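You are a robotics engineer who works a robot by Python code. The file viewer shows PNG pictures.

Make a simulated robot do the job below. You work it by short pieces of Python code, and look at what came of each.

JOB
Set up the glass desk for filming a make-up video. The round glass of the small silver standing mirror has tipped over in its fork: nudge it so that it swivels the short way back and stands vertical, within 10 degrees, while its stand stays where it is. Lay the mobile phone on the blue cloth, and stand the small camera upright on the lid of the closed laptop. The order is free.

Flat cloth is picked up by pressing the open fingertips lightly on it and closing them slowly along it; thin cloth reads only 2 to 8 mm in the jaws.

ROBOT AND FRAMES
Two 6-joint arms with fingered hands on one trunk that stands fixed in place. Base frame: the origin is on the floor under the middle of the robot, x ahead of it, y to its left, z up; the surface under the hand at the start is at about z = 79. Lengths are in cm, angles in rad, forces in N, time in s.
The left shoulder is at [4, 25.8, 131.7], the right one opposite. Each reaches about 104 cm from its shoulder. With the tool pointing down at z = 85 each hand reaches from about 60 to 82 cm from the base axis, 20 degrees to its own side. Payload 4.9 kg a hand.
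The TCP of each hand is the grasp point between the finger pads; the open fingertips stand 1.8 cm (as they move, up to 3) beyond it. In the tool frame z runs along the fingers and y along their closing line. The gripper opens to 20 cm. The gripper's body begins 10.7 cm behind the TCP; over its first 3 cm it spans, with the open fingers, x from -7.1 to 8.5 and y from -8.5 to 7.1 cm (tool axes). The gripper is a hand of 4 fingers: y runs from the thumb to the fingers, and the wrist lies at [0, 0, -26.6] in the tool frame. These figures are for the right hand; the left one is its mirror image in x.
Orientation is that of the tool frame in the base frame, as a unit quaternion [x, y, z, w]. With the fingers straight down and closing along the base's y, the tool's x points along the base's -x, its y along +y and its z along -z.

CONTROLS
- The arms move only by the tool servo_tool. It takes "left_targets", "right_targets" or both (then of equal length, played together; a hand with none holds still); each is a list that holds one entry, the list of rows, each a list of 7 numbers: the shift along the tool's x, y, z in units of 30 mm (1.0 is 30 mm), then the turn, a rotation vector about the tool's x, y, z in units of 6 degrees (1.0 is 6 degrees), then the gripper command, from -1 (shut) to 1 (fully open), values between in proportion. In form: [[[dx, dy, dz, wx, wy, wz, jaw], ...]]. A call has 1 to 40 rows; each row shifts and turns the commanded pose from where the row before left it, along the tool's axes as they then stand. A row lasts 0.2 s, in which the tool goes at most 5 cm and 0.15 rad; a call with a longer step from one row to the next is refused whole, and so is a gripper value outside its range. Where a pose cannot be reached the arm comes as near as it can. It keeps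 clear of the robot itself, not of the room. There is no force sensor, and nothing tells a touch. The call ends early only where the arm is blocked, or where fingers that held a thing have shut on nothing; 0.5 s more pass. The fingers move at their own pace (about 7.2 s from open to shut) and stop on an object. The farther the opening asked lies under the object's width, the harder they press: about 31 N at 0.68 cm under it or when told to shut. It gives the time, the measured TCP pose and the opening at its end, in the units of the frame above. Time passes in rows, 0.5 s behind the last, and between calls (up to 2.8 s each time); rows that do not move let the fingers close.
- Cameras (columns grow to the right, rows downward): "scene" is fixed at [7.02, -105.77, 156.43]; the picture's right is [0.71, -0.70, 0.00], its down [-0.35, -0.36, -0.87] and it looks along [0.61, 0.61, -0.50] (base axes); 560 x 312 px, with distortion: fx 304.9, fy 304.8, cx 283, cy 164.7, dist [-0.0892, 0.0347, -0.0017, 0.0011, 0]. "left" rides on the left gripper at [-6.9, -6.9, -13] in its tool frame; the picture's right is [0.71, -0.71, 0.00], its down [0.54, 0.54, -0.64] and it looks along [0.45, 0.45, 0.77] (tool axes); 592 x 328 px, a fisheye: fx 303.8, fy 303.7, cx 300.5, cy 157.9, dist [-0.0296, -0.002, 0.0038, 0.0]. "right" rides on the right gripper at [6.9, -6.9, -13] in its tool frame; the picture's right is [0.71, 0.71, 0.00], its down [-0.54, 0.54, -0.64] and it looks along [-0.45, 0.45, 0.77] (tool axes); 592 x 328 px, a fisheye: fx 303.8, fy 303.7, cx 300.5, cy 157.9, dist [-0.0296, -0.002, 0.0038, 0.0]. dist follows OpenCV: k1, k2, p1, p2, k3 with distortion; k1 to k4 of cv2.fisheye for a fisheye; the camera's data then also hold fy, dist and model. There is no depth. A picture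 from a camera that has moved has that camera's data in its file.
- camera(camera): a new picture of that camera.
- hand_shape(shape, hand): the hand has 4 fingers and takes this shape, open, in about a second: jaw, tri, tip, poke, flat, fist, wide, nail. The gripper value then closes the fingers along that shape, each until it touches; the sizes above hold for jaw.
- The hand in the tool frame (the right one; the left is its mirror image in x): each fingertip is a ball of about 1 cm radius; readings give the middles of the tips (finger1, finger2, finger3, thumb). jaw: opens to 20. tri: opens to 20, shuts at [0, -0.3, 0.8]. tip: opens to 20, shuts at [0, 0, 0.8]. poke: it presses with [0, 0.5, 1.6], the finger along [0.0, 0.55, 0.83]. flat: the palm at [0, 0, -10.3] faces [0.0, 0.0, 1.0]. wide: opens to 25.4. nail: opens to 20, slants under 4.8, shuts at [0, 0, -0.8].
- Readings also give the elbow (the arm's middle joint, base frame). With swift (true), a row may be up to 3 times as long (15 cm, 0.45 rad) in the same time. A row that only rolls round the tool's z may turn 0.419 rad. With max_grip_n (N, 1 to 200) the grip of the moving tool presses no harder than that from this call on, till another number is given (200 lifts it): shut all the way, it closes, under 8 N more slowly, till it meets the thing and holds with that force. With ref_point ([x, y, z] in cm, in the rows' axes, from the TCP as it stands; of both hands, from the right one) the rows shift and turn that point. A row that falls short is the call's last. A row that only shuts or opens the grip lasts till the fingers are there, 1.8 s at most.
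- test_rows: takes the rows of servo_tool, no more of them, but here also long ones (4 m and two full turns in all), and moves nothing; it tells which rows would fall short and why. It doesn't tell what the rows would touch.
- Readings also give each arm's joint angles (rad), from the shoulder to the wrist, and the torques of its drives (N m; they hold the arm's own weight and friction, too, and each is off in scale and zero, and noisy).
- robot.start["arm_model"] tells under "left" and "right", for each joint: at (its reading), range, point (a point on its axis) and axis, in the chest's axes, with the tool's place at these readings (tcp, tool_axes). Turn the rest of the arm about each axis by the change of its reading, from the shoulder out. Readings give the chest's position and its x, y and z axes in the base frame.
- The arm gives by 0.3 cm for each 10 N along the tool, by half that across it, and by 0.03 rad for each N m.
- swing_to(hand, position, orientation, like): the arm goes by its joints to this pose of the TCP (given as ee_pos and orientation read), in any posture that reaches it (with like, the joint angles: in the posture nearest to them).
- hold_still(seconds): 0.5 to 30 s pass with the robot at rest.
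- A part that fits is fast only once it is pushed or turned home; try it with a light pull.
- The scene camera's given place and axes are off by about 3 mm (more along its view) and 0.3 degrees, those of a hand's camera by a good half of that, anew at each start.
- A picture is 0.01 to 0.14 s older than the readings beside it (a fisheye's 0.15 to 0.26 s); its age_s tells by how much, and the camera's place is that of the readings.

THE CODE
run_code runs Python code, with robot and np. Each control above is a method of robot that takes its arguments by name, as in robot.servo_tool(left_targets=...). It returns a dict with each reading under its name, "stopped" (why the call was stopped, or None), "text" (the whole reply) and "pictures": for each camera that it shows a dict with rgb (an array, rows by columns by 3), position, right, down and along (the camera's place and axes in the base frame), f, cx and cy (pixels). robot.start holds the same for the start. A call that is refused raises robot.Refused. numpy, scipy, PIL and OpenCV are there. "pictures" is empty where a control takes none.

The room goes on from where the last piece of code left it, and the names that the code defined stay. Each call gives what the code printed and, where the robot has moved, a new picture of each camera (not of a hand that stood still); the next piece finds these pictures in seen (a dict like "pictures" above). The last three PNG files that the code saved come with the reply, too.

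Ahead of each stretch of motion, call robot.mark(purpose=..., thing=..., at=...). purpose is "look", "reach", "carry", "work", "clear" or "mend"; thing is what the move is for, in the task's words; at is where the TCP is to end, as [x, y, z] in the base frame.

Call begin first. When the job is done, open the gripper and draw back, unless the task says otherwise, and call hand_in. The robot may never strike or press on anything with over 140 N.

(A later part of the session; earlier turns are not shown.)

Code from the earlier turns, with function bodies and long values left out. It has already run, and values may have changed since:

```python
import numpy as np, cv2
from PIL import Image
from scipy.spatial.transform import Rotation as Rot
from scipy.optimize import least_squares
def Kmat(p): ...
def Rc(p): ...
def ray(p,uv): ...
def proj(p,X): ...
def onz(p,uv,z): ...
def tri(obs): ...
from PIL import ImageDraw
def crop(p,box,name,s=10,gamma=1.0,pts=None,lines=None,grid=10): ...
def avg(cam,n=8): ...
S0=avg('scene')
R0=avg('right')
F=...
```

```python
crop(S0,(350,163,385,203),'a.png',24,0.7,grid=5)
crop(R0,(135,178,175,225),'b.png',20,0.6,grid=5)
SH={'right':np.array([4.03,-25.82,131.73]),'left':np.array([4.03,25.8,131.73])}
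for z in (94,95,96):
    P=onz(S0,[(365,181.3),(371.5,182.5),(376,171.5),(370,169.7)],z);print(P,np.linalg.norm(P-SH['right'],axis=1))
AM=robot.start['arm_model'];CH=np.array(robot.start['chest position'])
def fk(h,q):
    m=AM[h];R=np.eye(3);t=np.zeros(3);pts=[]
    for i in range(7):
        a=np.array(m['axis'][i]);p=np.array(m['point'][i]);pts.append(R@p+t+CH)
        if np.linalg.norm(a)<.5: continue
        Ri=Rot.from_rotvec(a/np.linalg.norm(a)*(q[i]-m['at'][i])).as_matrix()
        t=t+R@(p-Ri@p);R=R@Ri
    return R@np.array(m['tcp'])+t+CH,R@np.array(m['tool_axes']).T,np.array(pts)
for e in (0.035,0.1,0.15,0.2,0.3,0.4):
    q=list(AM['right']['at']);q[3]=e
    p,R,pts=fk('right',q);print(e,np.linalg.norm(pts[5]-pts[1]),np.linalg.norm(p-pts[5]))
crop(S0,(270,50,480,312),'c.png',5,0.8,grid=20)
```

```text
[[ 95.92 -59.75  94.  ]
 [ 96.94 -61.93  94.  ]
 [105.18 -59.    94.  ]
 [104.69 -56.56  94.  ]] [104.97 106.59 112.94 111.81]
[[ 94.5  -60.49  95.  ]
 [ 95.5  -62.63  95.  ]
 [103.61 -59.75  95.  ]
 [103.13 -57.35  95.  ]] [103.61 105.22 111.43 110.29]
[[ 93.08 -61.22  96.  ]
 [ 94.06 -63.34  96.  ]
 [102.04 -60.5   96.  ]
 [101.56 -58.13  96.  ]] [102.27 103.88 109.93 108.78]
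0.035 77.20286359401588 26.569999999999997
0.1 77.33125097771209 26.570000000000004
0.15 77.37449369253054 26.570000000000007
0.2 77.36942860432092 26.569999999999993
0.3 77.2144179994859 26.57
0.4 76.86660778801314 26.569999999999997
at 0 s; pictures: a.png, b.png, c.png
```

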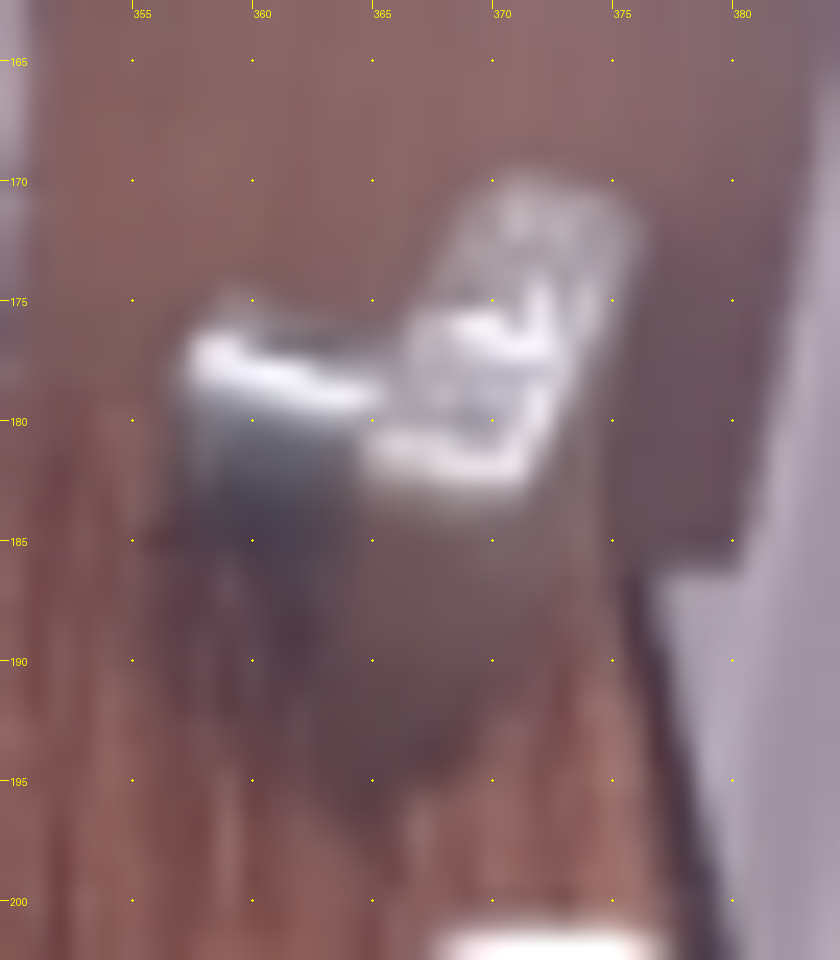

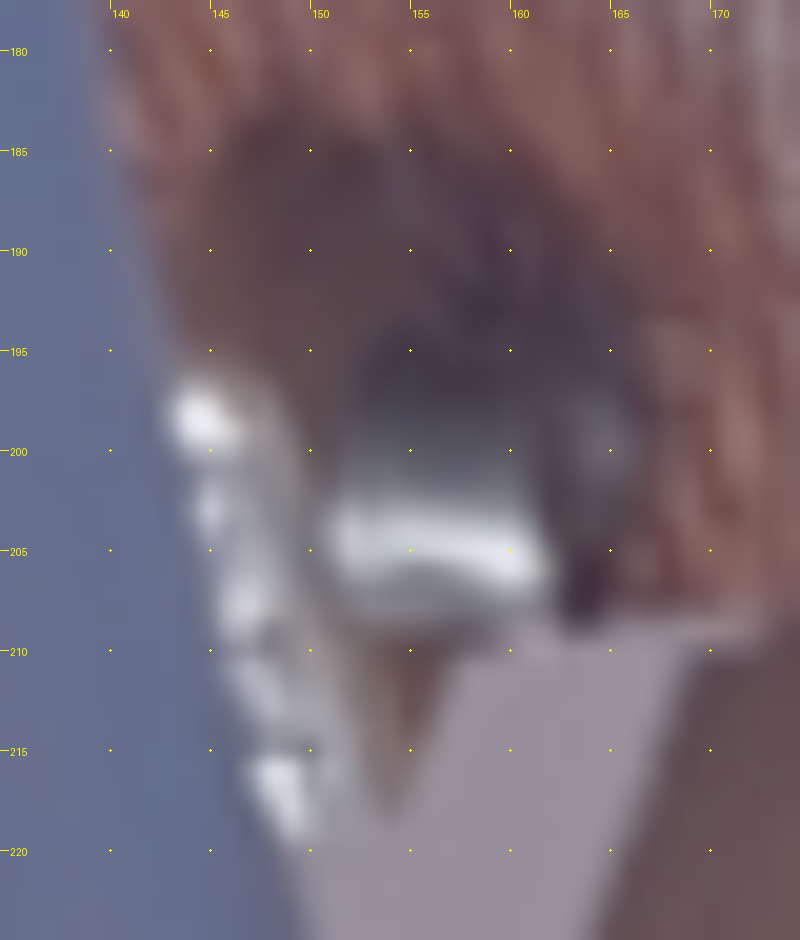

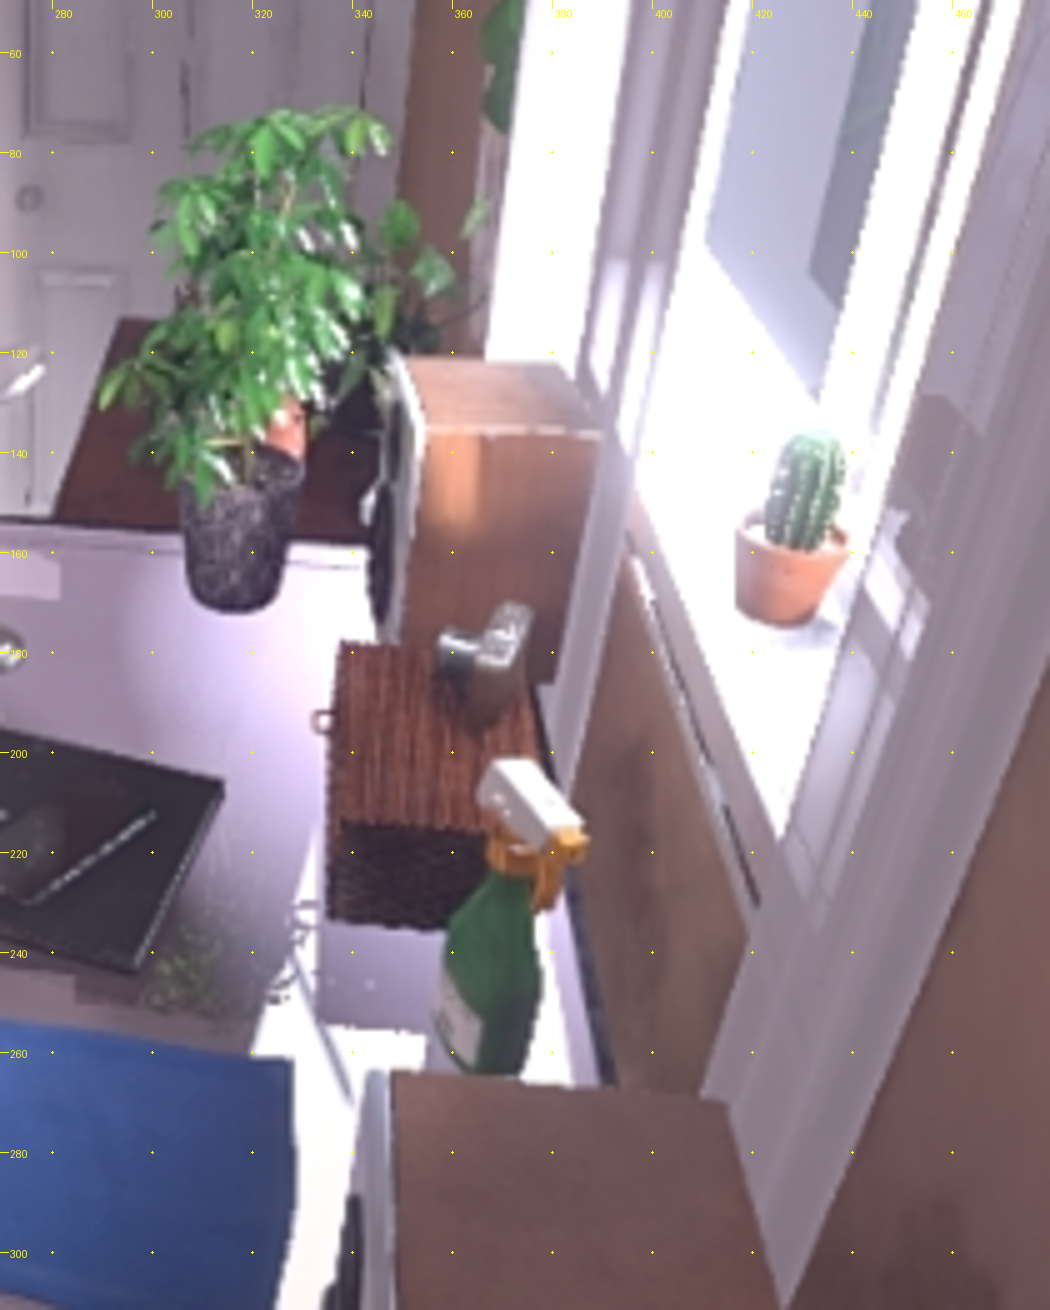

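```python
from scipy.spatial.transform import Slerp
CMD={h:[np.array(robot.start[h+'_ee_pos'],float),Rot.from_quat(robot.start[h+'_orientation']).as_matrix(),1.0] for h in('left','right')}
def unit(v): v=np.array(v,float);return v/np.linalg.norm(v)
def frame(z,y):
    z=unit(z);y=np.array(y,float);y=unit(y-z*(y@z));return np.stack([np.cross(y,z),y,z],1)
def down(yaw): a=np.radians(yaw);return frame([0,0,-1],[-np.sin(a),np.cos(a),0])
def gv(w): return float(np.clip(w/10-1,-1,1))
def torows(h,poses):
    p,R,g=CMD[h];rows=[]
    for p2,R2,g2 in poses:
        rows.append([*(R.T@(np.array(p2)-p)/3),*(Rot.from_matrix(R.T@R2).as_rotvec()/np.radians(6)),g2]);p,R=np.array(p2),R2
    return [[float(x) for x in r] for r in rows]
def seg(a,b,v=3.0,w=0.11,n=None,ease=True):
    p,R,g=a;p2,R2,g2=b;p2=np.array(p2,float)
    rv=Rot.from_matrix(R.T@R2).as_rotvec()
    if n is None: n=max(1,int(np.ceil(max(np.linalg.norm(p2-p)/v,np.linalg.norm(rv)/w)*(1.25 if ease else 1))))
    out=[]
    for i in range(1,n+1):
        s=i/n
        if ease: s=0.5*s+0.5*(3*s*s-2*s**3)
        out.append((p+(p2-p)*s,R@Rot.from_rotvec(rv*s).as_matrix(),g2))
    return out
def test(h,poses):
    r=robot.test_rows(**{h+'_targets':[torows(h,poses)]});return r['text']
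LAST={}
def play(h,poses,**kw):
    global LAST
    for i in range(0,len(poses),40):
        ch=poses[i:i+40]
        r=robot.servo_tool(**{h+'_targets':[torows(h,ch)]},**kw)
        CMD[h]=[np.array(ch[-1][0],float),ch[-1][1],ch[-1][2]];LAST=r
        if r['stopped']: print('STOPPED',r['stopped']);break
    rep(h,r);return r
def rep(h,r):
    Rm=Rot.from_quat(r[h+'_orientation']).as_matrix()
    print('t',r['time_s'],h,r[h+'_ee_pos'],'err',np.array(r[h+'_ee_pos'])-CMD[h][0],'rot err',np.degrees(Rot.from_matrix(Rm@CMD[h][1].T).as_rotvec()),'w',r[h+'_grip_width'])
    print(' tips',r[h+'_fingertips']);print(' q',r[h+'_joint angles'],'tau',r[h+'_joint torques'],'elbow',r[h+'_elbow'])
u=unit(np.array([96,-60.5,94])-SH['right'])
for d in (100,102,103,103.5,104,105):
    print(d,test('right',[(SH['right']+u*d,frame(u,[0,1,0]),1.0)]))
print(test('right',[([70,-41.5,95],down(3),1.0),([70,-41.5,82.5],down(3),1.0),([70,-41.5,90],down(3),1.0),([53,-64,88],down(3),1.0),([53,-64,81],down(3),1.0)]))
```

```text
100 right hand would fall short: row 1 (row 1: joint 6 at its end (1 is at the shoulder); short by 24.9 cm and 0.454 rad; another posture of the arm reaches the last pose)
right fingertips at the last pose, as now bent (base frame): [[88.0, -59.2, 85.6], [95.4, -48.9, 94.3], [96.2, -59.2, 105.8], [88.7, -69.5, 97.1]]
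102 right hand would fall short: row 1 (row 1: joint 2, 6 at its end (1 is at the shoulder); short by 26.1 cm and 0.454 rad; another posture of the arm reaches the last pose)
right fingertips at the last pose, as now bent (base frame): [[89.7, -59.8, 84.9], [97.2, -49.5, 93.6], [98.0, -59.8, 105.1], [90.5, -70.2, 96.3]]
103 right hand would fall short: row 1 (row 1: joint 2, 6 at its end (1 is at the shoulder); short by 26.4 cm and 0.454 rad; another posture of the arm reaches the last pose)
right fingertips at the last pose, as now bent (base frame): [[90.6, -60.2, 84.5], [98.1, -49.9, 93.2], [98.8, -60.2, 104.7], [91.3, -70.5, 96.0]]
103.5 right hand would fall short: row 1 (row 1: joint 2, 6 at its end (1 is at the shoulder); short by 26.6 cm and 0.454 rad; another posture of the arm reaches the last pose)
right fingertips at the last pose, as now bent (base frame): [[91.0, -60.3, 84.3], [98.5, -50.0, 93.1], [99.3, -60.3, 104.5], [91.8, -70.7, 95.8]]
104 right hand would fall short: row 1 (row 1: joint 2, 6 at its end (1 is at the shoulder); short by 26.6 cm and 0.454 rad; another posture of the arm reaches the last pose)
right fingertips at the last pose, as now bent (base frame): [[91.4, -60.5, 84.2], [98.9, -50.2, 92.9], [99.7, -60.5, 104.3], [92.2, -70.9, 95.6]]
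105 right hand would fall short: row 1 (row 1: joint 2, 6 at its end (1 is at the shoulder); short by 27.0 cm and 0.454 rad; no clear posture reaches the last pose from here)
right fingertips at the last pose, as now bent (base frame): [[92.3, -60.8, 83.8], [99.8, -50.5, 92.5], [100.6, -60.8, 104.0], [93.1, -71.2, 95.3]]
right hand would fall short: row 1, 2, 3, 4, 5 (row 1: joint 2 at its end (1 is at the shoulder); short by 28.9 cm and 0.244 rad; another posture of the arm reaches the last pose)
right fingertips at the last pose, as now bent (base frame): [[42.1, -64.6, 80.3], [52.5, -53.2, 80.3], [63.9, -63.5, 80.3], [53.6, -75.1, 80.3]]
at 0 s; pictures: scene
```

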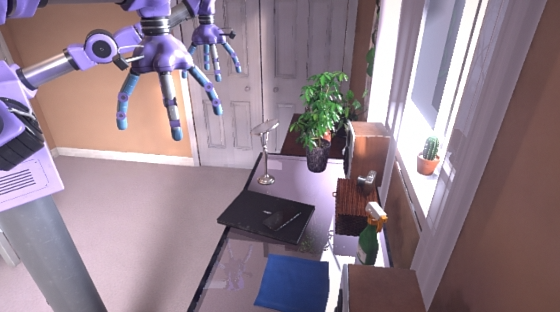

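```python
IDX=[0,1,3,4,5,6]
def lim(h): return np.array(AM[h]['range'])[IDX]
def full(x): q=np.zeros(7);q[IDX]=x;return q
def ik1(h,p,R,q0,bounded=True):
    L=lim(h)
    def f(x):
        pp,RR,_=fk(h,full(x));return np.r_[pp-p,30*Rot.from_matrix(RR@R.T).as_rotvec()]
    x0=np.clip(np.array(q0)[IDX],L[:,0]+1e-4,L[:,1]-1e-4)
    s=least_squares(f,x0,bounds=(L[:,0],L[:,1]),max_nfev=60)
    return full(s.x),np.linalg.norm(s.fun)
def ikall(h,p,R,n=30):
    rng=np.random.default_rng(0);L=lim(h);out=[]
    for i in range(n):
        q,e=ik1(h,np.array(p,float),R,full(rng.uniform(L[:,0],L[:,1])))
        if e<0.05 and not any(np.abs(q-o).max()<0.05 for o in out): out.append(q)
    return sorted(out,key=lambda q:tuple(q.round(1)))
import time;t=time.time()
for nm,p,R in [('hover',[66,-41.5,105],down(3)),('phone',[70,-41.5,82.5],down(3)),('cloth',[53,-64,81],down(3)),('cloth-20',[53,-64,81],down(-20)),('cam',SH['right']+u*102,frame(u,[0,1,0]))]:
    print(nm)
    for q in ikall('right',p,R): print('  ',q,fk('right',q)[2][3])
print(time.time()-t)
```

```text
hover
phone
   [ 0.73  0.25  0.    0.95  0.91 -2.1  -1.05] [ 30.65 -35.11 107.06]
   [0.73 0.25 0.   0.96 2.61 2.1  0.65] [ 30.65 -35.11 107.06]
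cloth
   [ 0.3   0.8   0.    1.24  1.41 -1.99 -1.2 ] [ 14.79 -52.47 107.7 ]
cloth-20
   [ 0.3   0.8   0.    1.24  1.41 -1.99 -0.8 ] [ 14.79 -52.47 107.7 ]
cam
   [ 0.84  0.35  0.    0.62  0.09 -0.35 -1.37] [ 32.32 -38.76 110.87]
3.7307024002075195
at 0 s; pictures: none, as the robot has not moved
```

```python
def rotm(a,t): return Rot.from_rotvec(unit(a)*t).as_matrix()
def sp1(a,p,q):
    a=unit(a);p=p-a*(a@p);q=q-a*(a@q);return np.arctan2(a@np.cross(p,q),p@q)
def sp2(a1,a2,p,q):
    a1=unit(a1);a2=unit(a2);c=a1@a2
    al=(c*(a2@p)-a1@q)/(c*c-1);be=(c*(a1@q)-a2@p)/(c*c-1);n=np.cross(a1,a2)
    g2=(p@p-al*al-be*be-2*al*be*c)/(n@n)
    if g2<0: return []
    return [(sp1(a1,z,q),sp1(a2,p,z)) for z in (al*a1+be*a2+s*np.sqrt(g2)*n for s in (1,-1))]
def wrap(x): return (x+np.pi)%(2*np.pi)-np.pi
def ika(h,p,R,check=True):
    m=AM[h];P=np.array(m['point']);A=np.array(m['axis']);at=np.array(m['at']);T0=np.array(m['tool_axes']).T
    uu,ss,vt=np.linalg.svd(T0);T0=uu@vt
    S,E,W0=P[1],P[3],P[5];W=np.array(p)-26.57*R[:,2]-CH;d=np.linalg.norm(W-S)
    a=unit(A[3]);u_=W0-E;v=S-E;up=u_-a*(a@u_);vp=v-a*(a@v);dp2=d*d-(a@(u_-v))**2
    c=(up@up+vp@vp-dp2)/(2*np.linalg.norm(up)*np.linalg.norm(vp))
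    if abs(c)>1: return []
    t0=sp1(a,up,vp);out=[]
    for t3 in (t0+np.arccos(c),t0-np.arccos(c)):
        R3=rotm(a,t3);w=R3@u_+E-S
        for t1,t2 in sp2(A[0],A[1],w,W-S):
            Ra=rotm(A[0],t1)@rotm(A[1],t2)@R3;Rw=Ra.T@R@T0.T;a7=unit(A[6])
            for t5,t6 in sp2(A[4],A[5],a7,Rw@a7):
                R7=(rotm(A[4],t5)@rotm(A[5],t6)).T@Rw;x=unit(np.cross(a7,[1,0,0]));t7=sp1(a7,x,R7@x)
                q=wrap(at+np.array([t1,t2,0,t3,t5,t6,t7]));L=np.array(m['range'])
                if not check or np.all((q>=L[:,0]-1e-6)&(q<=L[:,1]+1e-6)): out.append(q)
    return out
for nm,p,R in [('start',CMD['right'][0],CMD['right'][1]),('hover',[66,-41.5,105],down(3)),('phone',[70,-41.5,82.5],down(3)),('cloth',[53,-64,81],down(3)),('cloth-20',[53,-64,81],down(-20)),('cam',SH['right']+u*102,frame(u,[0,1,0]))]:
    print(nm)
    for q in ika('right',p,R): print('  ',q,fk('right',q)[2][3],np.linalg.norm(fk('right',q)[0]-p).round(2))
print('left')
for q in ika('left',CMD['left'][0],CMD['left'][1]): print(q)
# surroundings
print('speaker near top',[ (z,onz(S0,[(343,264),(415,270),(340,312),(425,312)],z)) for z in (105,110)])
print('bottle',tri([(S0,(362,262)),(R0,(133,102))]), [onz(S0,(372,202),z) for z in (100,104,108)])
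print('far speaker bottom',onz(S0,[(380,186.5),(349,183)],79))
print('spk corner',tri([(S0,(344,264)),(R0,(47,36))]),tri([(S0,(415,270)),(R0,(12,65))]))
print('plant',tri([(S0,(316,168)),(R0,(257,222))]))
print('box top',onz(S0,[(337,213.5),(337.5,178),(374,180),(379,217)],89))
```

```text
start
   [ 0.39  2.32  0.    2.12 -1.35  1.9   1.72] [ -2.56 -53.06 156.58] 0.0
hover
phone
   [ 0.73  0.25  0.    0.96  0.91 -2.1  -1.05] [ 30.65 -35.11 107.06] 0.01
   [0.73 0.25 0.   0.96 2.61 2.1  0.65] [ 30.65 -35.11 107.06] 0.01
cloth
   [ 0.3   0.8   0.    1.24  1.41 -1.99 -1.2 ] [ 14.78 -52.48 107.71] 0.01
cloth-20
   [ 0.3   0.8   0.    1.24  1.41 -1.99 -0.8 ] [ 14.78 -52.48 107.71] 0.01
cam
   [ 0.84  0.35  0.    0.62  0.09 -0.35 -1.37] [ 32.32 -38.76 110.87] 0.0
left
[ 1.88 -0.3   0.    0.05  1.06 -2.46  2.48]
[ 1.88 -0.3   0.    0.05  2.28  2.46 -2.58]
[ 1.75 -0.31  0.    0.29  1.25 -2.75  2.72]
[ 1.75 -0.31  0.    0.29  2.01  2.75 -2.81]
speaker near top [(105, array([[  48.43,  -82.47,  105.  ],
       [  57.84,  -94.59,  105.  ],
       [  38.53,  -88.98,  105.  ],
       [  49.59, -100.48,  105.  ]])), (110, array([[  44.4 ,  -84.73,  110.  ],
       [  52.9 ,  -95.68,  110.  ],
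       [  35.47,  -90.61,  110.  ],
       [  45.45, -100.99,  110.  ]]))]
bottle (array([ 78.33, -73.3 ,  75.95]), [array([ 1.6, -2.1]), array([ 1.3, -2.9])]) [array([ 78.85, -72.05, 100.  ]), array([ 73.76, -74.44, 104.  ]), array([ 68.67, -76.83, 108.  ])]
far speaker bottom [[118.4  -55.93  79.  ]
 [110.79 -44.21  79.  ]]
spk corner (array([ 49.55, -82.24, 104.22]), [array([ 0.8, -0.9]), array([ 0.7, -1.3])]) (array([ 58.6 , -94.42, 104.2 ]), [array([-0. ,  0.1]), array([-0. ,  0.1])])
plant (array([111.73, -23.73,  78.07]), [array([ 0. , -0.1]), array([ 0. , -0.1])])
box top [[ 78.43 -60.31  89.  ]
 [ 97.14 -46.64  89.  ]
 [106.51 -58.16  89.  ]
 [ 87.07 -71.75  89.  ]]
at 0 s; pictures: none, as the robot has not moved
```

```python
for z in (90,93,96,99,102):
    print(z,ika('right',[69.5,-41.5,z],down(3)))
q0=np.array(robot.start['right_joint angles'])
q1=[q for q in ika('right',[69.5,-41.5,94],down(3)) if q[5]<0][0]
TIPS=np.array([[11,0,.8],[0,11,.8],[-11,0,.8],[0,-11,.8]])
for s in np.linspace(0,1,11):
    p,R,pts=fk('right',q0+(q1-q0)*s);T=p+TIPS@R.T
    print(round(s,1),p,R[:,2],'elbow',pts[3],'tips min',T.min(0),'max',T.max(0))
```

```text
90 [array([ 0.75,  0.27,  0.  ,  1.11,  1.11, -2.39, -0.85]), array([0.75, 0.27, 0.  , 1.11, 2.45, 2.39, 0.49])]
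93 [array([ 0.78,  0.28,  0.  ,  1.14,  1.2 , -2.51, -0.76]), array([0.78, 0.28, 0.  , 1.14, 2.36, 2.51, 0.4 ])]
96 [array([ 0.81,  0.28,  0.  ,  1.17,  1.31, -2.64, -0.65]), array([0.81, 0.28, 0.  , 1.17, 2.26, 2.64, 0.3 ])]
99 [array([ 0.84,  0.29,  0.  ,  1.19,  1.44, -2.79, -0.51]), array([0.84, 0.29, 0.  , 1.19, 2.13, 2.79, 0.17])]
102 []
0.0 [ 35.18 -40.03 132.23] [-0.  0. -1.] elbow [ -2.53 -52.95 156.72] tips min [ 24.94 -50.27 131.42] max [ 45.41 -29.79 131.43]
0.1 [ 45.77 -35.31 136.93] [ 0.37  0.38 -0.85] elbow [ -1.04 -57.59 150.92] tips min [ 35.91 -45.16 132.06] max [ 56.23 -24.85 140.44]
0.2 [ 54.41 -33.95 147.45] [ 0.64  0.64 -0.42] elbow [  1.26 -60.91 144.56] tips min [ 48.43 -41.86 138.27] max [ 61.42 -25.02 155.96]
0.3 [ 60.25 -40.03 159.15] [0.79 0.6  0.11] elbow [  4.32 -62.76 137.97] tips min [ 54.27 -47.61 148.89] max [ 67.5  -31.48 169.61]
0.4 [ 64.09 -53.21 165.28] [0.83 0.26 0.49] elbow [  8.02 -63.07 131.46] tips min [ 59.79 -62.1  156.83] max [ 69.73 -43.92 174.52]
0.5 [ 67.46 -68.35 161.15] [ 0.82 -0.22  0.52] elbow [ 12.19 -61.82 125.36] tips min [ 62.04 -77.68 154.31] max [ 74.2  -59.36 168.82]
0.6 [ 71.03 -78.36 147.12] [ 0.79 -0.57  0.21] elbow [ 16.61 -59.07 119.93] tips min [ 65.74 -86.05 139.62] max [ 77.58 -71.59 154.97]
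0.7 [ 73.98 -78.62 128.26] [ 0.72 -0.64 -0.27] elbow [ 21.03 -54.94 115.41] tips min [ 67.38 -85.68 119.64] max [ 81.73 -72.58 136.45]
0.8 [ 74.79 -69.48 111.01] [ 0.55 -0.46 -0.7 ] elbow [ 25.2  -49.59 111.98] tips min [ 66.5  -77.53 103.13] max [ 83.95 -62.16 117.76]
0.9 [ 72.85 -55.43  99.51] [ 0.29 -0.18 -0.94] elbow [ 28.86 -43.25 109.75] tips min [ 64.42 -64.79  95.01] max [ 81.74 -46.36 102.5 ]
1.0 [ 69.5 -41.5  94. ] [ 0. -0. -1.] elbow [ 31.75 -36.18 108.75] tips min [ 58.51 -52.49  93.2 ] max [ 80.48 -30.52  93.2 ]
at 0 s; pictures: none, as the robot has not moved
```

```python
def lean(R,az,deg):
    a=np.radians(az);return rotm(np.cross([0,0,-1],[np.cos(a),np.sin(a),0]),np.radians(deg))@R
def dev(h,q0,q1):
    P=np.array([fk(h,q0+(q1-q0)*s)[0] for s in np.linspace(0,1,13)]);a,b=P[0],P[-1]
    t=np.clip((P-a)@(b-a)/((b-a)@(b-a)),0,1);return np.linalg.norm(P-a-t[:,None]*(b-a),axis=1).max(),np.linalg.norm(np.diff(P,axis=0),axis=1).sum()
res=[]
for x in (35,45,55,62):
  for y in (-50,-42,-34):
    for z in (100,108,116):
      for ln in (15,30,45,60):
        R=lean(down(3),-15,ln)
        for q in ika('right',[x,y,z],R):
            if q[1]<1.3: res.append((*dev('right',q0,q),x,y,z,ln,q))
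res.sort(key=lambda r:r[0])
for r in res[:12]:print(r)
for r in res:
    if r[2:5]==(55,-42,116) or r[2:5]==(55,-42,108): print(r)
```

```text
(np.float64(2.6835738943328), np.float64(33.47896732265058), 62, -50, 116, 45, array([ 0.24,  1.25,  0.  ,  2.09, -2.76,  1.62,  1.52]))
(np.float64(3.143501499393271), np.float64(38.24586981945476), 62, -50, 108, 45, array([ 0.05,  1.22,  0.  ,  2.09, -2.81,  1.44,  1.64]))
(np.float64(25.508835467915205), np.float64(71.46430402909589), 55, -42, 100, 60, array([-0.41,  1.09,  0.  ,  2.36,  0.34, -1.23, -0.34]))
(np.float64(26.033446404698452), np.float64(127.75282001687039), 55, -34, 100, 60, array([-0.27,  0.22,  0.  ,  2.4 ,  2.58,  1.35,  1.3 ]))
(np.float64(26.154487909034135), np.float64(77.65876459329907), 62, -50, 100, 60, array([-0.26,  1.13,  0.  ,  2.1 ,  0.46, -1.01, -0.53]))
(np.float64(26.41989905874576), np.float64(135.10956935513713), 62, -34, 100, 60, array([-0.07,  0.14,  0.  ,  2.22,  2.58,  1.35,  1.21]))
(np.float64(26.770163970522688), np.float64(80.38055421013472), 55, -34, 100, 60, array([-0.27,  0.22,  0.  ,  2.4 ,  0.2 , -1.35, -1.08]))
(np.float64(27.154475391126294), np.float64(85.65141854427846), 62, -34, 100, 60, array([-0.07,  0.14,  0.  ,  2.22,  0.2 , -1.35, -1.17]))
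(np.float64(27.343603328739878), np.float64(82.97831034373952), 62, -42, 100, 60, array([-0.12,  0.64,  0.  ,  2.18,  0.41, -1.27, -0.85]))
(np.float64(28.009819722111175), np.float64(139.85357300238678), 55, -34, 100, 45, array([-0.06,  0.3 ,  0.  ,  2.36,  2.56,  1.88,  1.06]))
(np.float64(28.171900435255576), np.float64(123.54022047581861), 55, -42, 100, 60, array([-0.41,  1.09,  0.  ,  2.36,  2.81,  1.23,  2.13]))
(np.float64(28.187931598178555), np.float64(81.9243076211953), 62, -42, 108, 60, array([-0.01,  0.8 ,  0.  ,  2.27,  0.63, -1.47, -0.71]))
(np.float64(34.14639357594232), np.float64(99.80984678708336), 55, -42, 108, 30, array([ 0.23,  0.93,  0.  ,  2.22,  1.55, -2.2 , -0.39]))
(np.float64(36.6273247072223), np.float64(102.58433270607804), 55, -42, 116, 30, array([ 0.46,  0.88,  0.  ,  2.2 ,  1.9 , -2.61, -0.13]))
at 0 s; pictures: none, as the robot has not moved
```

```python
from scipy.optimize import minimize
def fkf(h,Q):
    m=AM[h];Q=np.atleast_2d(Q);n=len(Q);R=np.tile(np.eye(3),(n,1,1));t=np.zeros((n,3))
    for i in IDX:
        a=unit(m['axis'][i]);p=np.array(m['point'][i]);Ri=Rot.from_rotvec(np.outer(Q[:,i]-m['at'][i],a)).as_matrix()
        t=t+np.einsum('nij,nj->ni',R,p-Ri@p);R=R@Ri
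    return R@np.array(m['tcp'])+t+CH,R@np.array(m['tool_axes']).T
ss=np.linspace(0,1,9)[:,None]
def cost(x,qa,qb):
    qm=full(x);Q=np.r_[qa+(qm-qa)*ss,(qm+(qb-qm)*ss)[1:]];P,R=fkf('right',Q)
    T=P[:,None]+np.einsum('nij,kj->nki',R,TIPS)
    c=np.linalg.norm(np.diff(T,axis=0),axis=2).mean(1).sum()+3*(np.linalg.norm(qm-qa)+np.linalg.norm(qb-qm))
    c+=3*np.maximum(0,92-T[...,2]).sum()
    for o in ([74,-74,100],[84,-15,104],[50,-85,100],[73,3,132]): c+=3*np.maximum(0,28-np.linalg.norm(P-o,axis=1)).sum()
    c+=3*np.maximum(0,35-P[:,0]).sum()
    return c
L=lim('right');rng=np.random.default_rng(1);sols=[]
for i in range(12):
    s=minimize(cost,np.clip(((q0+q1)/2)[IDX]+rng.normal(0,.8,6),L[:,0]+.1,L[:,1]-.1),args=(q0,q1),bounds=L+[.08,-.08],method='L-BFGS-B',options=dict(maxiter=60));sols.append((s.fun,s.x))
sols.sort(key=lambda s:s[0]);print([round(s[0]) for s in sols]);qm=full(sols[0][1]);print(qm,dev('right',q0,qm),dev('right',qm,q1))
for q in np.r_[q0+(qm-q0)*ss,(qm+(q1-qm)*ss)[1:]]:
    p,R,pts=fk('right',q);T=p+TIPS@R.T
    print(p,R[:,2],R[:,1],'elbow',pts[3],'tips min',T.min(0),'max',T.max(0))
```

```text
[132, 132, 132, 132, 133, 133, 133, 134, 135, 138, 143, 185]
[ 0.02  0.69  0.    2.43  0.65 -1.19 -0.46] (np.float64(22.546891463857225), np.float64(68.9197215171693)) (np.float64(6.344553115496156), np.float64(34.45248874526943))
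[ 35.18 -40.03 132.23] [-0.  0. -1.] [0.37 0.93 0.  ] elbow [ -2.53 -52.95 156.72] tips min [ 24.94 -50.27 131.42] max [ 45.41 -29.79 131.43]
[ 40.74 -31.47 129.  ] [ 0.14  0.37 -0.92] [-0.15  0.92  0.35] elbow [  0.63 -57.6  151.27] tips min [ 30.1  -41.35 124.44] max [ 51.61 -21.   132.09]
[ 45.09 -22.81 130.47] [ 0.26  0.71 -0.66] [-0.55  0.67  0.5 ] elbow [  3.51 -60.92 144.81] tips min [ 36.57 -29.58 123.76] max [ 54.01 -14.91 136.12]
[ 49.04 -17.62 135.35] [ 0.38  0.88 -0.28] [-0.77  0.47  0.44] elbow [  5.92 -62.77 137.63] tips min [ 40.87 -22.04 125.72] max [ 57.81 -11.78 144.54]
[ 53.38 -17.51 140.24] [0.53 0.84 0.08] [-0.81  0.48  0.33] elbow [  7.72 -63.06 130.05] tips min [ 44.87 -22.13 129.96] max [ 62.75 -11.55 150.65]
[ 58.01 -21.39 141.51] [0.72 0.63 0.29] [-0.7   0.64  0.32] elbow [  8.8  -61.8  122.44] tips min [ 50.93 -27.95 131.83] max [ 66.24 -13.82 151.65]
[ 61.78 -26.23 137.39] [0.89 0.37 0.27] [-0.45  0.8   0.39] elbow [  9.16 -59.02 115.15] tips min [ 57.49 -34.76 127.91] max [ 67.49 -17.11 147.29]
[ 63.19 -28.96 128.79] [0.98 0.19 0.06] [-0.19  0.9   0.4 ] elbow [  8.81 -54.85 108.54] tips min [ 61.86 -38.69 118.76] max [ 66.09 -18.94 138.91]
[ 61.29 -28.09 118.58] [ 0.96  0.13 -0.25] [-0.06  0.95  0.29] elbow [  7.85 -49.47 102.93] tips min [ 59.02 -38.49 108.22] max [ 65.1  -17.48 128.54]
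[ 65.25 -33.85 114.02] [ 0.92  0.01 -0.4 ] [0.09 0.97 0.24] elbow [ 10.73 -47.97 102.27] tips min [ 61.74 -44.47 103.97] max [ 70.22 -23.22 123.44]
[ 67.88 -38.51 109.54] [ 0.84 -0.07 -0.54] [0.2  0.96 0.19] elbow [ 13.75 -46.43 101.99] tips min [ 62.97 -49.14 100.1 ] max [ 74.13 -28.   118.12]
[ 69.46 -41.84 105.32] [ 0.73 -0.11 -0.68] [0.27 0.95 0.13] elbow [ 16.86 -44.83 102.11] tips min [ 63.09 -52.43  96.8 ] max [ 76.99 -31.42 112.75]
[ 70.24 -43.79 101.55] [ 0.6  -0.12 -0.79] [0.29 0.96 0.07] elbow [ 20.   -43.18 102.63] tips min [ 62.46 -54.39  94.28] max [ 78.97 -33.38 107.55]
[ 70.46 -44.48  98.44] [ 0.45 -0.1  -0.89] [0.26 0.97 0.02] elbow [ 23.12 -41.48 103.56] tips min [ 61.42 -55.18  92.67] max [ 80.22 -33.94 102.79]
[ 70.31 -44.14  96.11] [ 0.3  -0.06 -0.95] [ 0.19  0.98 -0.01] elbow [ 26.16 -39.75 104.9 ] tips min [ 60.26 -54.99  92.  ] max [ 80.84 -33.4   98.7 ]
[ 69.95 -43.05  94.64] [ 0.15 -0.03 -0.99] [ 0.08  1.   -0.01] elbow [ 29.05 -37.98 106.64] tips min [ 59.22 -54.03  92.23] max [ 80.91 -32.12  95.48]
[ 69.5 -41.5  94. ] [ 0. -0. -1.] [-0.05  1.    0.  ] elbow [ 31.75 -36.18 108.75] tips min [ 58.51 -52.49  93.2 ] max [ 80.48 -30.52  93.2 ]
at 0 s; pictures: none, as the robot has not moved
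```

```python
def devf(qa,qb,h='right'):
    P,_=fkf(h,qa+(qb-qa)*np.linspace(0,1,17)[:,None]);a,b=P[0],P[-1]
    t=np.clip((P-a)@(b-a)/((b-a)@(b-a)),0,1);return np.linalg.norm(P-a-t[:,None]*(b-a),axis=1).max()
def cost2(x,qa,qb): return cost(x,qa,qb)+2*max(0,devf(qa,full(x))-18)**2
s2=[]
for s_ in sols[:8]:
    s=minimize(cost2,s_[1],args=(q0,q1),bounds=L+[.08,-.08],method='L-BFGS-B',options=dict(maxiter=80));s2.append((s.fun,s.x))
s2.sort(key=lambda s:s[0])
for c,x in s2: print(round(c),x,fk('right',full(x))[0],fk('right',full(x))[1][:,2],devf(q0,full(x)))
qm=full(s2[0][1])
for q in np.r_[q0+(qm-q0)*ss,(qm+(q1-qm)*ss)[1:]]:
    p,R,pts=fk('right',q);T=p+TIPS@R.T
    print(p,R[:,2],R[:,1],'elbow',pts[3],'tips min',T.min(0),'max',T.max(0))
```

```text
133 [-0.01  0.8   2.43  0.64 -0.81 -0.31] [ 60.63 -23.6  123.47] [ 0.94  0.33 -0.06] 18.097872730767183
133 [-0.01  0.79  2.43  0.63 -0.81 -0.15] [ 60.71 -23.74 123.59] [ 0.94  0.33 -0.05] 18.090668017623244
133 [-0.01  0.79  2.43  0.63 -0.81 -0.1 ] [ 60.7  -23.73 123.57] [ 0.94  0.33 -0.05] 18.067376355485997
133 [-0.01  0.79  2.43  0.64 -0.82 -0.41] [ 60.71 -23.75 123.45] [ 0.94  0.33 -0.06] 18.1938925530348
133 [-0.01  0.8   2.43  0.65 -0.81 -0.44] [ 60.59 -23.52 123.46] [ 0.94  0.34 -0.06] 18.073306624470817
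133 [ 0.    0.77  2.43  0.61 -0.83 -0.45] [ 60.96 -24.09 124.15] [ 0.95  0.31 -0.04] 18.117666814763652
134 [-0.    0.79  2.43  0.6  -0.82 -0.45] [ 60.95 -24.31 123.98] [ 0.95  0.3  -0.04] 18.112364473121694
134 [ 0.01  0.74  2.42  0.57 -0.82 -0.41] [ 61.54 -24.7  124.84] [ 0.96  0.28 -0.01] 18.14212521313048
[ 35.18 -40.03 132.23] [-0.  0. -1.] [0.37 0.93 0.  ] elbow [ -2.53 -52.95 156.72] tips min [ 24.94 -50.27 131.42] max [ 45.41 -29.79 131.43]
[ 39.65 -31.67 128.82] [ 0.1   0.36 -0.93] [-0.11  0.93  0.35] elbow [  0.55 -57.32 151.7 ] tips min [ 28.85 -41.64 124.27] max [ 50.61 -21.14 131.88]
[ 43.05 -23.16 129.49] [ 0.18  0.69 -0.7 ] [-0.48  0.69  0.55] elbow [  3.32 -60.55 145.76] tips min [ 33.75 -30.15 122.92] max [ 52.63 -15.07 134.94]
[ 46.21 -17.31 133.39] [ 0.27  0.89 -0.36] [-0.71  0.44  0.55] elbow [  5.61 -62.51 139.12] tips min [ 38.61 -21.45 124.82] max [ 54.25 -11.75 141.38]
[ 49.93 -15.63 137.95] [ 0.41  0.91 -0.01] [-0.81  0.36  0.46] elbow [  7.3  -63.14 132.07] tips min [ 41.37 -18.91 128.19] max [ 59.13 -10.89 147.68]
[ 54.25 -17.63 140.18] [0.58 0.78 0.23] [-0.78  0.45  0.43] elbow [  8.3  -62.4  124.89] tips min [ 46.13 -21.98 130.76] max [ 63.3  -12.03 149.96]
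[ 58.34 -21.21 138.17] [0.76 0.58 0.29] [-0.64  0.6   0.48] elbow [  8.57 -60.34 117.91] tips min [ 51.93 -27.33 129.33] max [ 65.98 -14.15 147.48]
[ 60.85 -23.78 131.98] [0.9  0.4  0.17] [-0.43  0.72  0.55] elbow [  8.15 -57.02 111.41] tips min [ 56.86 -31.38 123.1 ] max [ 66.28 -15.53 141.15]
[ 60.63 -23.6  123.47] [ 0.94  0.33 -0.06] [-0.25  0.8   0.54] elbow [  7.11 -52.56 105.68] tips min [ 58.64 -32.19 114.18] max [ 64.14 -14.49 132.66]
[ 66.12 -30.92 118.62] [ 0.96  0.16 -0.22] [-0.04  0.87  0.49] elbow [  9.84 -50.82 104.44] tips min [ 63.86 -40.38 109.16] max [ 69.92 -21.19 127.73]
[ 69.64 -37.08 113.51] [ 0.92  0.03 -0.4 ] [0.15 0.9  0.42] elbow [ 12.81 -48.98 103.62] tips min [ 66.3  -46.93 104.19] max [ 74.46 -27.18 122.19]
[ 71.55 -41.57 108.39] [ 0.82 -0.05 -0.57] [0.28 0.9  0.33] elbow [ 15.97 -47.04 103.26] tips min [ 66.72 -51.55  99.62] max [ 77.69 -31.66 116.24]
[ 72.23 -44.21 103.62] [ 0.69 -0.08 -0.72] [0.34 0.91 0.23] elbow [ 19.23 -45.01 103.37] tips min [ 65.73 -54.31  95.86] max [ 79.83 -34.24 110.23]
[ 72.06 -45.13  99.59] [ 0.53 -0.07 -0.85] [0.34 0.93 0.13] elbow [ 22.52 -42.9  103.98] tips min [ 63.89 -55.44  93.26] max [ 81.07 -34.93 104.57]
[ 71.37 -44.68  96.58] [ 0.35 -0.04 -0.94] [0.26 0.96 0.06] elbow [ 25.76 -40.72 105.09] tips min [ 61.76 -55.3   92.  ] max [ 81.53 -34.12  99.66]
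[ 70.43 -43.31  94.72] [ 0.17 -0.01 -0.99] [0.13 0.99 0.01] elbow [ 28.86 -38.47 106.69] tips min [ 59.82 -54.23  92.05] max [ 81.31 -32.42  95.81]
[ 69.5 -41.5  94. ] [ 0. -0. -1.] [-0.05  1.    0.  ] elbow [ 31.75 -36.18 108.75] tips min [ 58.51 -52.49  93.2 ] max [ 80.48 -30.52  93.2 ]
at 0 s; pictures: none, as the robot has not moved
```

```python
qm=np.array([0.0,0.8,0,2.41,0.64,-0.82,-0.4]);pm,Rm,_=fk('right',qm);print(pm,devf(q0,qm))
robot.mark(purpose='reach',thing='mobile phone',at=[70,-41.5,82.6])
r=robot.swing_to(hand='right',position=[float(x) for x in pm],orientation=[float(x) for x in Rot.from_matrix(Rm).as_quat()],like=[float(x) for x in qm])
CMD['right']=[pm,Rot.from_matrix(Rm).as_matrix(),1.0];rep('right',r);print(r['stopped'])
path=seg(CMD['right'],([69.5,-41.5,93],down(3),1.0))
print(len(path),test('right',path))
for p,R,g in path[::2]:
    T=p+TIPS@R.T;print(p,T.min(0),T.max(0),[q for q in ika('right',p,R) if q[5]<0])
```

```text
[ 61.5  -24.67 122.91] 18.68545926526816
t 8.2 right [61.54, -24.66, 122.95] err [0.04 0.01 0.04] rot err [0.27 0.17 0.06] w 20.0
 tips [[10.84, 0.0, 0.83], [0.04, 10.94, 0.76], [-10.89, 0.09, 0.83], [-0.06, -10.99, 0.76]]
 q [-0.422, 2.346, 0.0, 2.409, 2.255, 1.093, -1.88] tau [16.97, 9.9, -0.37, -3.5, -0.71, 1.03, 0.15] elbow [17.83, -52.23, 154.28]
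None
18 right hand would fall short: row 10, 11, 12, 13, 14, 15, 16, 17, 18 (row 10: the arm can't take that pose from this posture; short by 2.1 cm and 0.087 rad; another posture of the arm reaches the last pose)
right fingertips at the last pose, as now bent (base frame): [[58.6, -42.1, 92.2], [68.9, -30.6, 92.2], [80.4, -40.9, 92.2], [70.1, -52.5, 92.2]]
[ 61.76 -25.21 121.95] [ 59.82 -34.45 112.12] [ 65.21 -15.47 131.58] [array([ 0.01,  0.85,  0.  ,  2.4 ,  0.69, -0.84, -0.39]), array([-0.4 ,  2.29,  0.  ,  2.4 , -0.31, -0.98,  1.76])]
[ 62.46 -26.7  119.31] [ 59.28 -36.16 109.56] [ 67.12 -16.73 128.66] [array([ 0.04,  0.92,  0.  ,  2.35,  0.87, -0.92, -0.43]), array([-0.37,  2.22,  0.  ,  2.35, -0.29, -0.74,  1.56])]
[ 63.37 -28.59 115.94] [ 58.63 -38.34 106.54] [ 69.48 -18.35 124.68] [array([ 0.11,  0.9 ,  0.  ,  2.27,  1.1 , -1.12, -0.54]), array([-0.38,  2.25,  0.  ,  2.27, -0.23, -0.5 ,  1.41])]
[ 64.4  -30.77 112.07] [ 58.   -40.82 103.44] [ 72.03 -20.25 119.78] [array([ 0.22,  0.78,  0.  ,  2.16,  1.28, -1.44, -0.62]), array([-0.43,  2.36,  0.  ,  2.16, -0.2 , -0.27,  1.36])]
[ 65.5  -33.08 107.96] [ 57.53 -43.44 100.51] [ 74.49 -22.33 114.23] [array([ 0.34,  0.64,  0.  ,  2.01,  1.4 , -1.8 , -0.63]), array([-0.53,  2.5 ,  0.  ,  2.01, -0.56, -0.04,  1.69])]
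[ 66.6  -35.4  103.84] [ 57.34 -46.    97.92] [ 76.63 -24.48 108.4 ] [array([ 0.45,  0.51,  0.  ,  1.83,  1.44, -2.12, -0.62])]
[ 67.63 -37.58  99.98] [ 57.46 -48.37  95.74] [ 78.32 -26.57 102.71] [array([ 0.56,  0.41,  0.  ,  1.63,  1.44, -2.35, -0.62])]
[ 68.54 -39.47  96.6 ] [ 57.83 -50.38  93.98] [ 79.51 -28.45  97.65] [array([ 0.66,  0.34,  0.  ,  1.42,  1.37, -2.49, -0.65])]
[ 69.24 -40.96  93.96] [ 58.3  -51.93  92.67] [ 80.25 -29.96  93.66] [array([ 0.74,  0.29,  0.  ,  1.22,  1.26, -2.52, -0.72])]
at 8 s; pictures: scene, right
```

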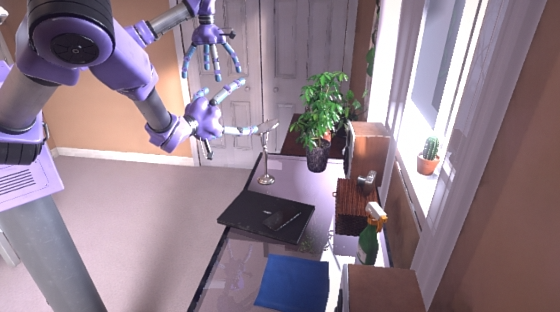

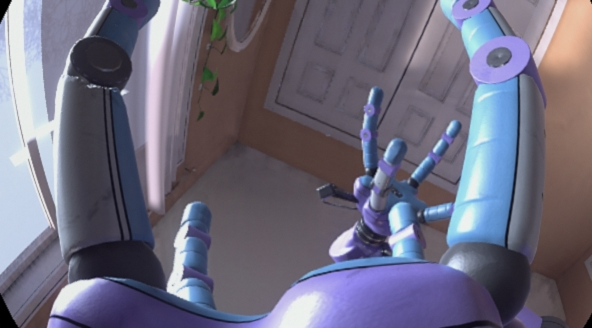

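```python
print(r['text'])
for q in ika('right',pm,CMD['right'][1]): print(q,devf(q0,q))
qa=np.array(r['right_joint angles'])
for q in ika('right',[69.5,-41.5,94],down(3)): print('->',q,devf(qa,q))
print(test('right',[([69.5,-41.5,94],down(3),1.0)]))
```

```text
time_s: 8.2
left_ee_pos: [73.67, 2.66, 129.43]
left_orientation: [0.186, 0.983, -0.001, 0.001]
left_grip_width: 19.98
left_shape: jaw
left_fingertips: [[-11.02, -0.01, 0.76], [0.02, 11.07, 0.81], [10.94, 0.08, 0.79], [0.05, -11.03, 0.82]]
left_joint angles: [1.778, -0.307, 0.0, 0.237, 2.084, 2.676, -2.742]
left_joint torques: [36.35, 2.79, 1.3, 10.2, -0.55, -0.09, 0.43]
left_elbow: [38.2, 14.29, 142.15]
right_ee_pos: [61.54, -24.66, 122.95]
right_orientation: [0.06, 0.73, 0.265, 0.627]
right_grip_width: 20.0
right_shape: jaw
right_fingertips: [[10.84, 0.0, 0.83], [0.04, 10.94, 0.76], [-10.89, 0.09, 0.83], [-0.06, -10.99, 0.76]]
right_joint angles: [-0.422, 2.346, 0.0, 2.409, 2.255, 1.093, -1.88]
right_joint torques: [16.97, 9.9, -0.37, -3.5, -0.71, 1.03, 0.15]
right_elbow: [17.83, -52.23, 154.28]
chest position: [0.02, -0.03, 131.73]
chest axes: [[1.0, -0.0001, 0.0], [0.0001, 1.0, 0.0002], [0.0, -0.0002, 1.0]]
[-0.    0.8   0.    2.41  0.64 -0.82 -0.4 ] 18.683447062606547
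[-0.42  2.34  0.    2.41 -0.3  -1.09  1.85] 4.1569657513806115
[-0.42  2.34  0.    2.41  2.26  1.09 -1.89] 29.495976584391087
-> [ 0.79  0.28  0.    1.15  1.24 -2.55 -0.72] 21.16758454782803
-> [0.79 0.28 0.   1.15 2.33 2.55 0.37] 56.58319152680287
right hand would fall short: row 1 (row 1: the arm can't take that pose from this posture; short by 17.2 cm and 0.75 rad; another posture of the arm reaches the last pose)
right fingertips at the last pose, as now bent (base frame): [[58.6, -42.1, 93.2], [68.9, -30.6, 93.2], [80.4, -40.9, 93.2], [70.1, -52.5, 93.2]]
at 8 s; pictures: scene
```

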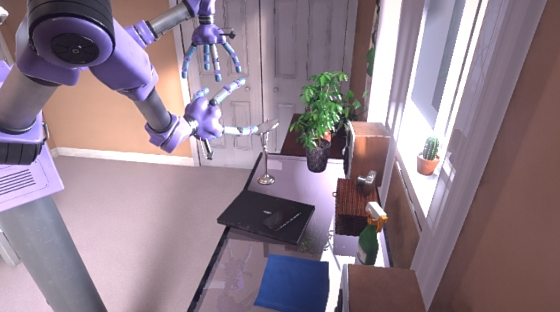

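```python
OBS={'bottle':[74,-74,104],'mirror':[82,-16,106],'spk':[50,-83,104],'box':[80,-60,89]}
def clear(qa,qb):
    P,R=fkf('right',qa+(qb-qa)*np.linspace(0,1,25)[:,None]);T=P[:,None]+np.einsum('nij,kj->nki',R,TIPS)
    return {k:round(float(np.linalg.norm(T-o,axis=2).min())) for k,o in OBS.items()},round(float(T[...,2].min()),1)
res=[]
for x in (58,62,66,69.5):
  for y in (-50,-46,-41.5):
    for z in (94,98,102):
      for ln in (0,10,20,30):
        R=lean(down(3),0,ln);Q=ika('right',[x,y,z],R)
        for q in Q:
            if q[1]<1.3 and q[5]<0: res.append((round(float(devf(qa,q)),1),len(Q),x,y,z,ln,q,clear(qa,q)))
res.sort(key=lambda r:r[0])
for r_ in res[:10]:print(r_)
print()
for r_ in [a for a in res if a[1]==1][:8]:print(r_)
for s in np.linspace(0,1,11):
    p,R,pts=fk('right',qa+(q1-qa)*s);T=p+TIPS@R.T
    print(round(s,1),p,R[:,2],'elbow',pts[3],'tips min',T.min(0),'max',T.max(0))
```

```text
(1.1, 4, 58, -46, 98, 10, array([ 0.38,  0.67,  0.  ,  1.77,  1.71, -2.52, -0.49]), ({'bottle': 24, 'mirror': 23, 'spk': 28, 'box': 21}, 95.3))
(1.1, 2, 58, -41.5, 94, 10, array([ 0.34,  0.52,  0.  ,  1.8 ,  1.54, -2.5 , -0.51]), ({'bottle': 28, 'mirror': 23, 'spk': 33, 'box': 23}, 91.3))
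(1.3, 3, 58, -50, 102, 10, array([ 0.44,  0.78,  0.  ,  1.73,  1.84, -2.54, -0.49]), ({'bottle': 20, 'mirror': 23, 'spk': 24, 'box': 21}, 99.3))
(1.3, 4, 58, -50, 102, 20, array([ 0.25,  0.99,  0.  ,  1.87,  1.65, -2.  , -0.71]), ({'bottle': 20, 'mirror': 23, 'spk': 24, 'box': 22}, 97.5))
(1.3, 3, 58, -46, 94, 20, array([ 0.16,  0.79,  0.  ,  1.88,  1.42, -1.96, -0.76]), ({'bottle': 25, 'mirror': 23, 'spk': 29, 'box': 20}, 89.5))
(1.4, 4, 58, -50, 98, 20, array([ 0.19,  0.96,  0.  ,  1.85,  1.56, -1.91, -0.78]), ({'bottle': 21, 'mirror': 23, 'spk': 25, 'box': 20}, 93.5))
(1.6, 4, 62, -50, 102, 30, array([ 0.21,  0.99,  0.  ,  1.86,  1.46, -1.71, -0.85]), ({'bottle': 17, 'mirror': 23, 'spk': 26, 'box': 21}, 95.8))
(1.6, 3, 62, -46, 98, 30, array([ 0.18,  0.82,  0.  ,  1.9 ,  1.31, -1.76, -0.84]), ({'bottle': 21, 'mirror': 23, 'spk': 30, 'box': 19}, 91.8))
(1.6, 1, 62, -41.5, 98, 20, array([ 0.37,  0.55,  0.  ,  1.84,  1.4 , -2.28, -0.65]), ({'bottle': 25, 'mirror': 23, 'spk': 34, 'box': 20}, 93.5))
(1.7, 2, 62, -41.5, 94, 30, array([ 0.16,  0.63,  0.  ,  1.92,  1.15, -1.81, -0.85]), ({'bottle': 26, 'mirror': 23, 'spk': 35, 'box': 19}, 87.8))

(1.6, 1, 62, -41.5, 98, 20, array([ 0.37,  0.55,  0.  ,  1.84,  1.4 , -2.28, -0.65]), ({'bottle': 25, 'mirror': 23, 'spk': 34, 'box': 20}, 93.5))
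(2.4, 1, 66, -41.5, 102, 30, array([ 0.39,  0.56,  0.  ,  1.85,  1.26, -2.07, -0.77]), ({'bottle': 23, 'mirror': 22, 'spk': 35, 'box': 20}, 95.8))
(3.1, 1, 62, -41.5, 94, 20, array([ 0.31,  0.53,  0.  ,  1.81,  1.28, -2.15, -0.76]), ({'bottle': 25, 'mirror': 23, 'spk': 35, 'box': 19}, 89.5))
(3.5, 1, 66, -41.5, 98, 30, array([ 0.33,  0.54,  0.  ,  1.83,  1.17, -1.95, -0.85]), ({'bottle': 23, 'mirror': 22, 'spk': 35, 'box': 17}, 91.8))
(5.0, 1, 66, -41.5, 94, 30, array([ 0.28,  0.52,  0.  ,  1.8 ,  1.08, -1.84, -0.93]), ({'bottle': 23, 'mirror': 22, 'spk': 36, 'box': 15}, 87.8))
(6.3, 1, 69.5, -41.5, 102, 30, array([ 0.48,  0.48,  0.  ,  1.73,  1.18, -2.07, -0.85]), ({'bottle': 21, 'mirror': 20, 'spk': 37, 'box': 18}, 95.8))
(7.2, 1, 66, -46, 98, 20, array([ 0.47,  0.57,  0.  ,  1.65,  1.34, -2.19, -0.81]), ({'bottle': 18, 'mirror': 23, 'spk': 32, 'box': 16}, 93.5))
(7.5, 1, 69.5, -41.5, 98, 30, array([ 0.43,  0.46,  0.  ,  1.71,  1.1 , -1.95, -0.92]), ({'bottle': 21, 'mirror': 21, 'spk': 37, 'box': 15}, 91.8))
0.0 [ 61.54 -24.66 122.92] [ 0.95  0.31 -0.07] elbow [ 17.72 -52.48 154.21] tips min [ 59.61 -33.8  113.13] max [ 64.99 -15.03 132.59]
0.1 [ 64.35 -26.49 127.35] [ 0.91  0.41 -0.04] elbow [ 13.12 -57.27 149.94] tips min [ 61.1  -35.34 117.33] max [ 69.05 -16.99 137.32]
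0.2 [ 66.4  -30.61 129.74] [ 0.89  0.45 -0.05] elbow [  9.62 -60.72 144.15] tips min [ 62.62 -39.51 119.41] max [ 71.61 -20.98 139.98]
0.3 [ 68.17 -36.42 129.6 ] [ 0.89  0.44 -0.12] elbow [  7.64 -62.69 137.31] tips min [ 64.59 -45.65 119.08] max [ 73.18 -26.48 139.92]
0.4 [ 69.74 -42.96 126.81] [ 0.9   0.38 -0.23] elbow [  7.42 -63.09 130.04] tips min [ 66.95 -52.65 116.34] max [ 73.96 -32.65 136.91]
0.5 [ 70.96 -48.9  121.53] [ 0.88  0.3  -0.37] elbow [  8.98 -61.91 122.99] tips min [ 66.9  -59.   111.46] max [ 76.41 -38.32 131.01]
0.6 [ 71.67 -52.83 114.38] [ 0.81  0.24 -0.54] elbow [ 12.15 -59.2  116.78] tips min [ 65.9  -63.16 105.2 ] max [ 78.72 -42.12 122.69]
0.7 [ 71.78 -53.73 106.52] [ 0.67  0.2  -0.71] elbow [ 16.56 -55.06 111.96] tips min [ 64.17 -64.16  98.84] max [ 80.46 -42.97 113.07]
0.8 [ 71.29 -51.46  99.55] [ 0.47  0.17 -0.86] elbow [ 21.71 -49.69 108.91] tips min [ 62.   -62.02  93.92] max [ 81.33 -40.64 103.81]
0.9 [ 70.36 -46.92  95.02] [ 0.23  0.12 -0.96] elbow [ 26.99 -43.3  107.84] tips min [ 59.87 -57.71  91.78] max [ 81.23 -35.95  96.72]
1.0 [ 69.5 -41.5  94. ] [ 0. -0. -1.] elbow [ 31.75 -36.18 108.75] tips min [ 58.51 -52.49  93.2 ] max [ 80.48 -30.52  93.2 ]
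at 8 s; pictures: none, as the robot has not moved
```

```python
def swing(h,p,R,q):
    global LAST
    r=robot.swing_to(hand=h,position=[float(x) for x in p],orientation=[float(x) for x in Rot.from_matrix(R).as_quat()],like=[float(x) for x in q])
    CMD[h]=[np.array(p,float),R,CMD[h][2]];rep(h,r);print(r['stopped']);LAST=r;return r
p=[63,-41.5,98];R=lean(down(3),0,20);Q=ika('right',p,R);print(Q,devf(qa,Q[0]))
robot.mark(purpose='reach',thing='mobile phone',at=[70,-41.5,82.6])
r=swing('right',p,R,Q[0])
```

```text
[array([ 0.39,  0.52,  0.  ,  1.8 ,  1.37, -2.28, -0.67]), array([0.39, 0.52, 0.  , 1.8 , 2.85, 2.28, 0.81])] 2.455566203078557
t 14.7 right [62.99, -41.51, 98.23] err [-0.01 -0.01  0.23] rot err [ 1.3  -1.53  0.49] w 20.0
 tips [[10.84, 0.0, 0.83], [0.04, 10.94, 0.76], [-10.89, 0.09, 0.83], [-0.06, -10.99, 0.76]]
 q [-0.726, 2.58, 0.0, 1.817, 2.3, -0.323, -1.147] tau [24.86, 8.73, -0.4, -7.21, -0.21, 0.54, 0.18] elbow [27.14, -45.68, 153.04]
None
at 15 s; pictures: scene, right
```

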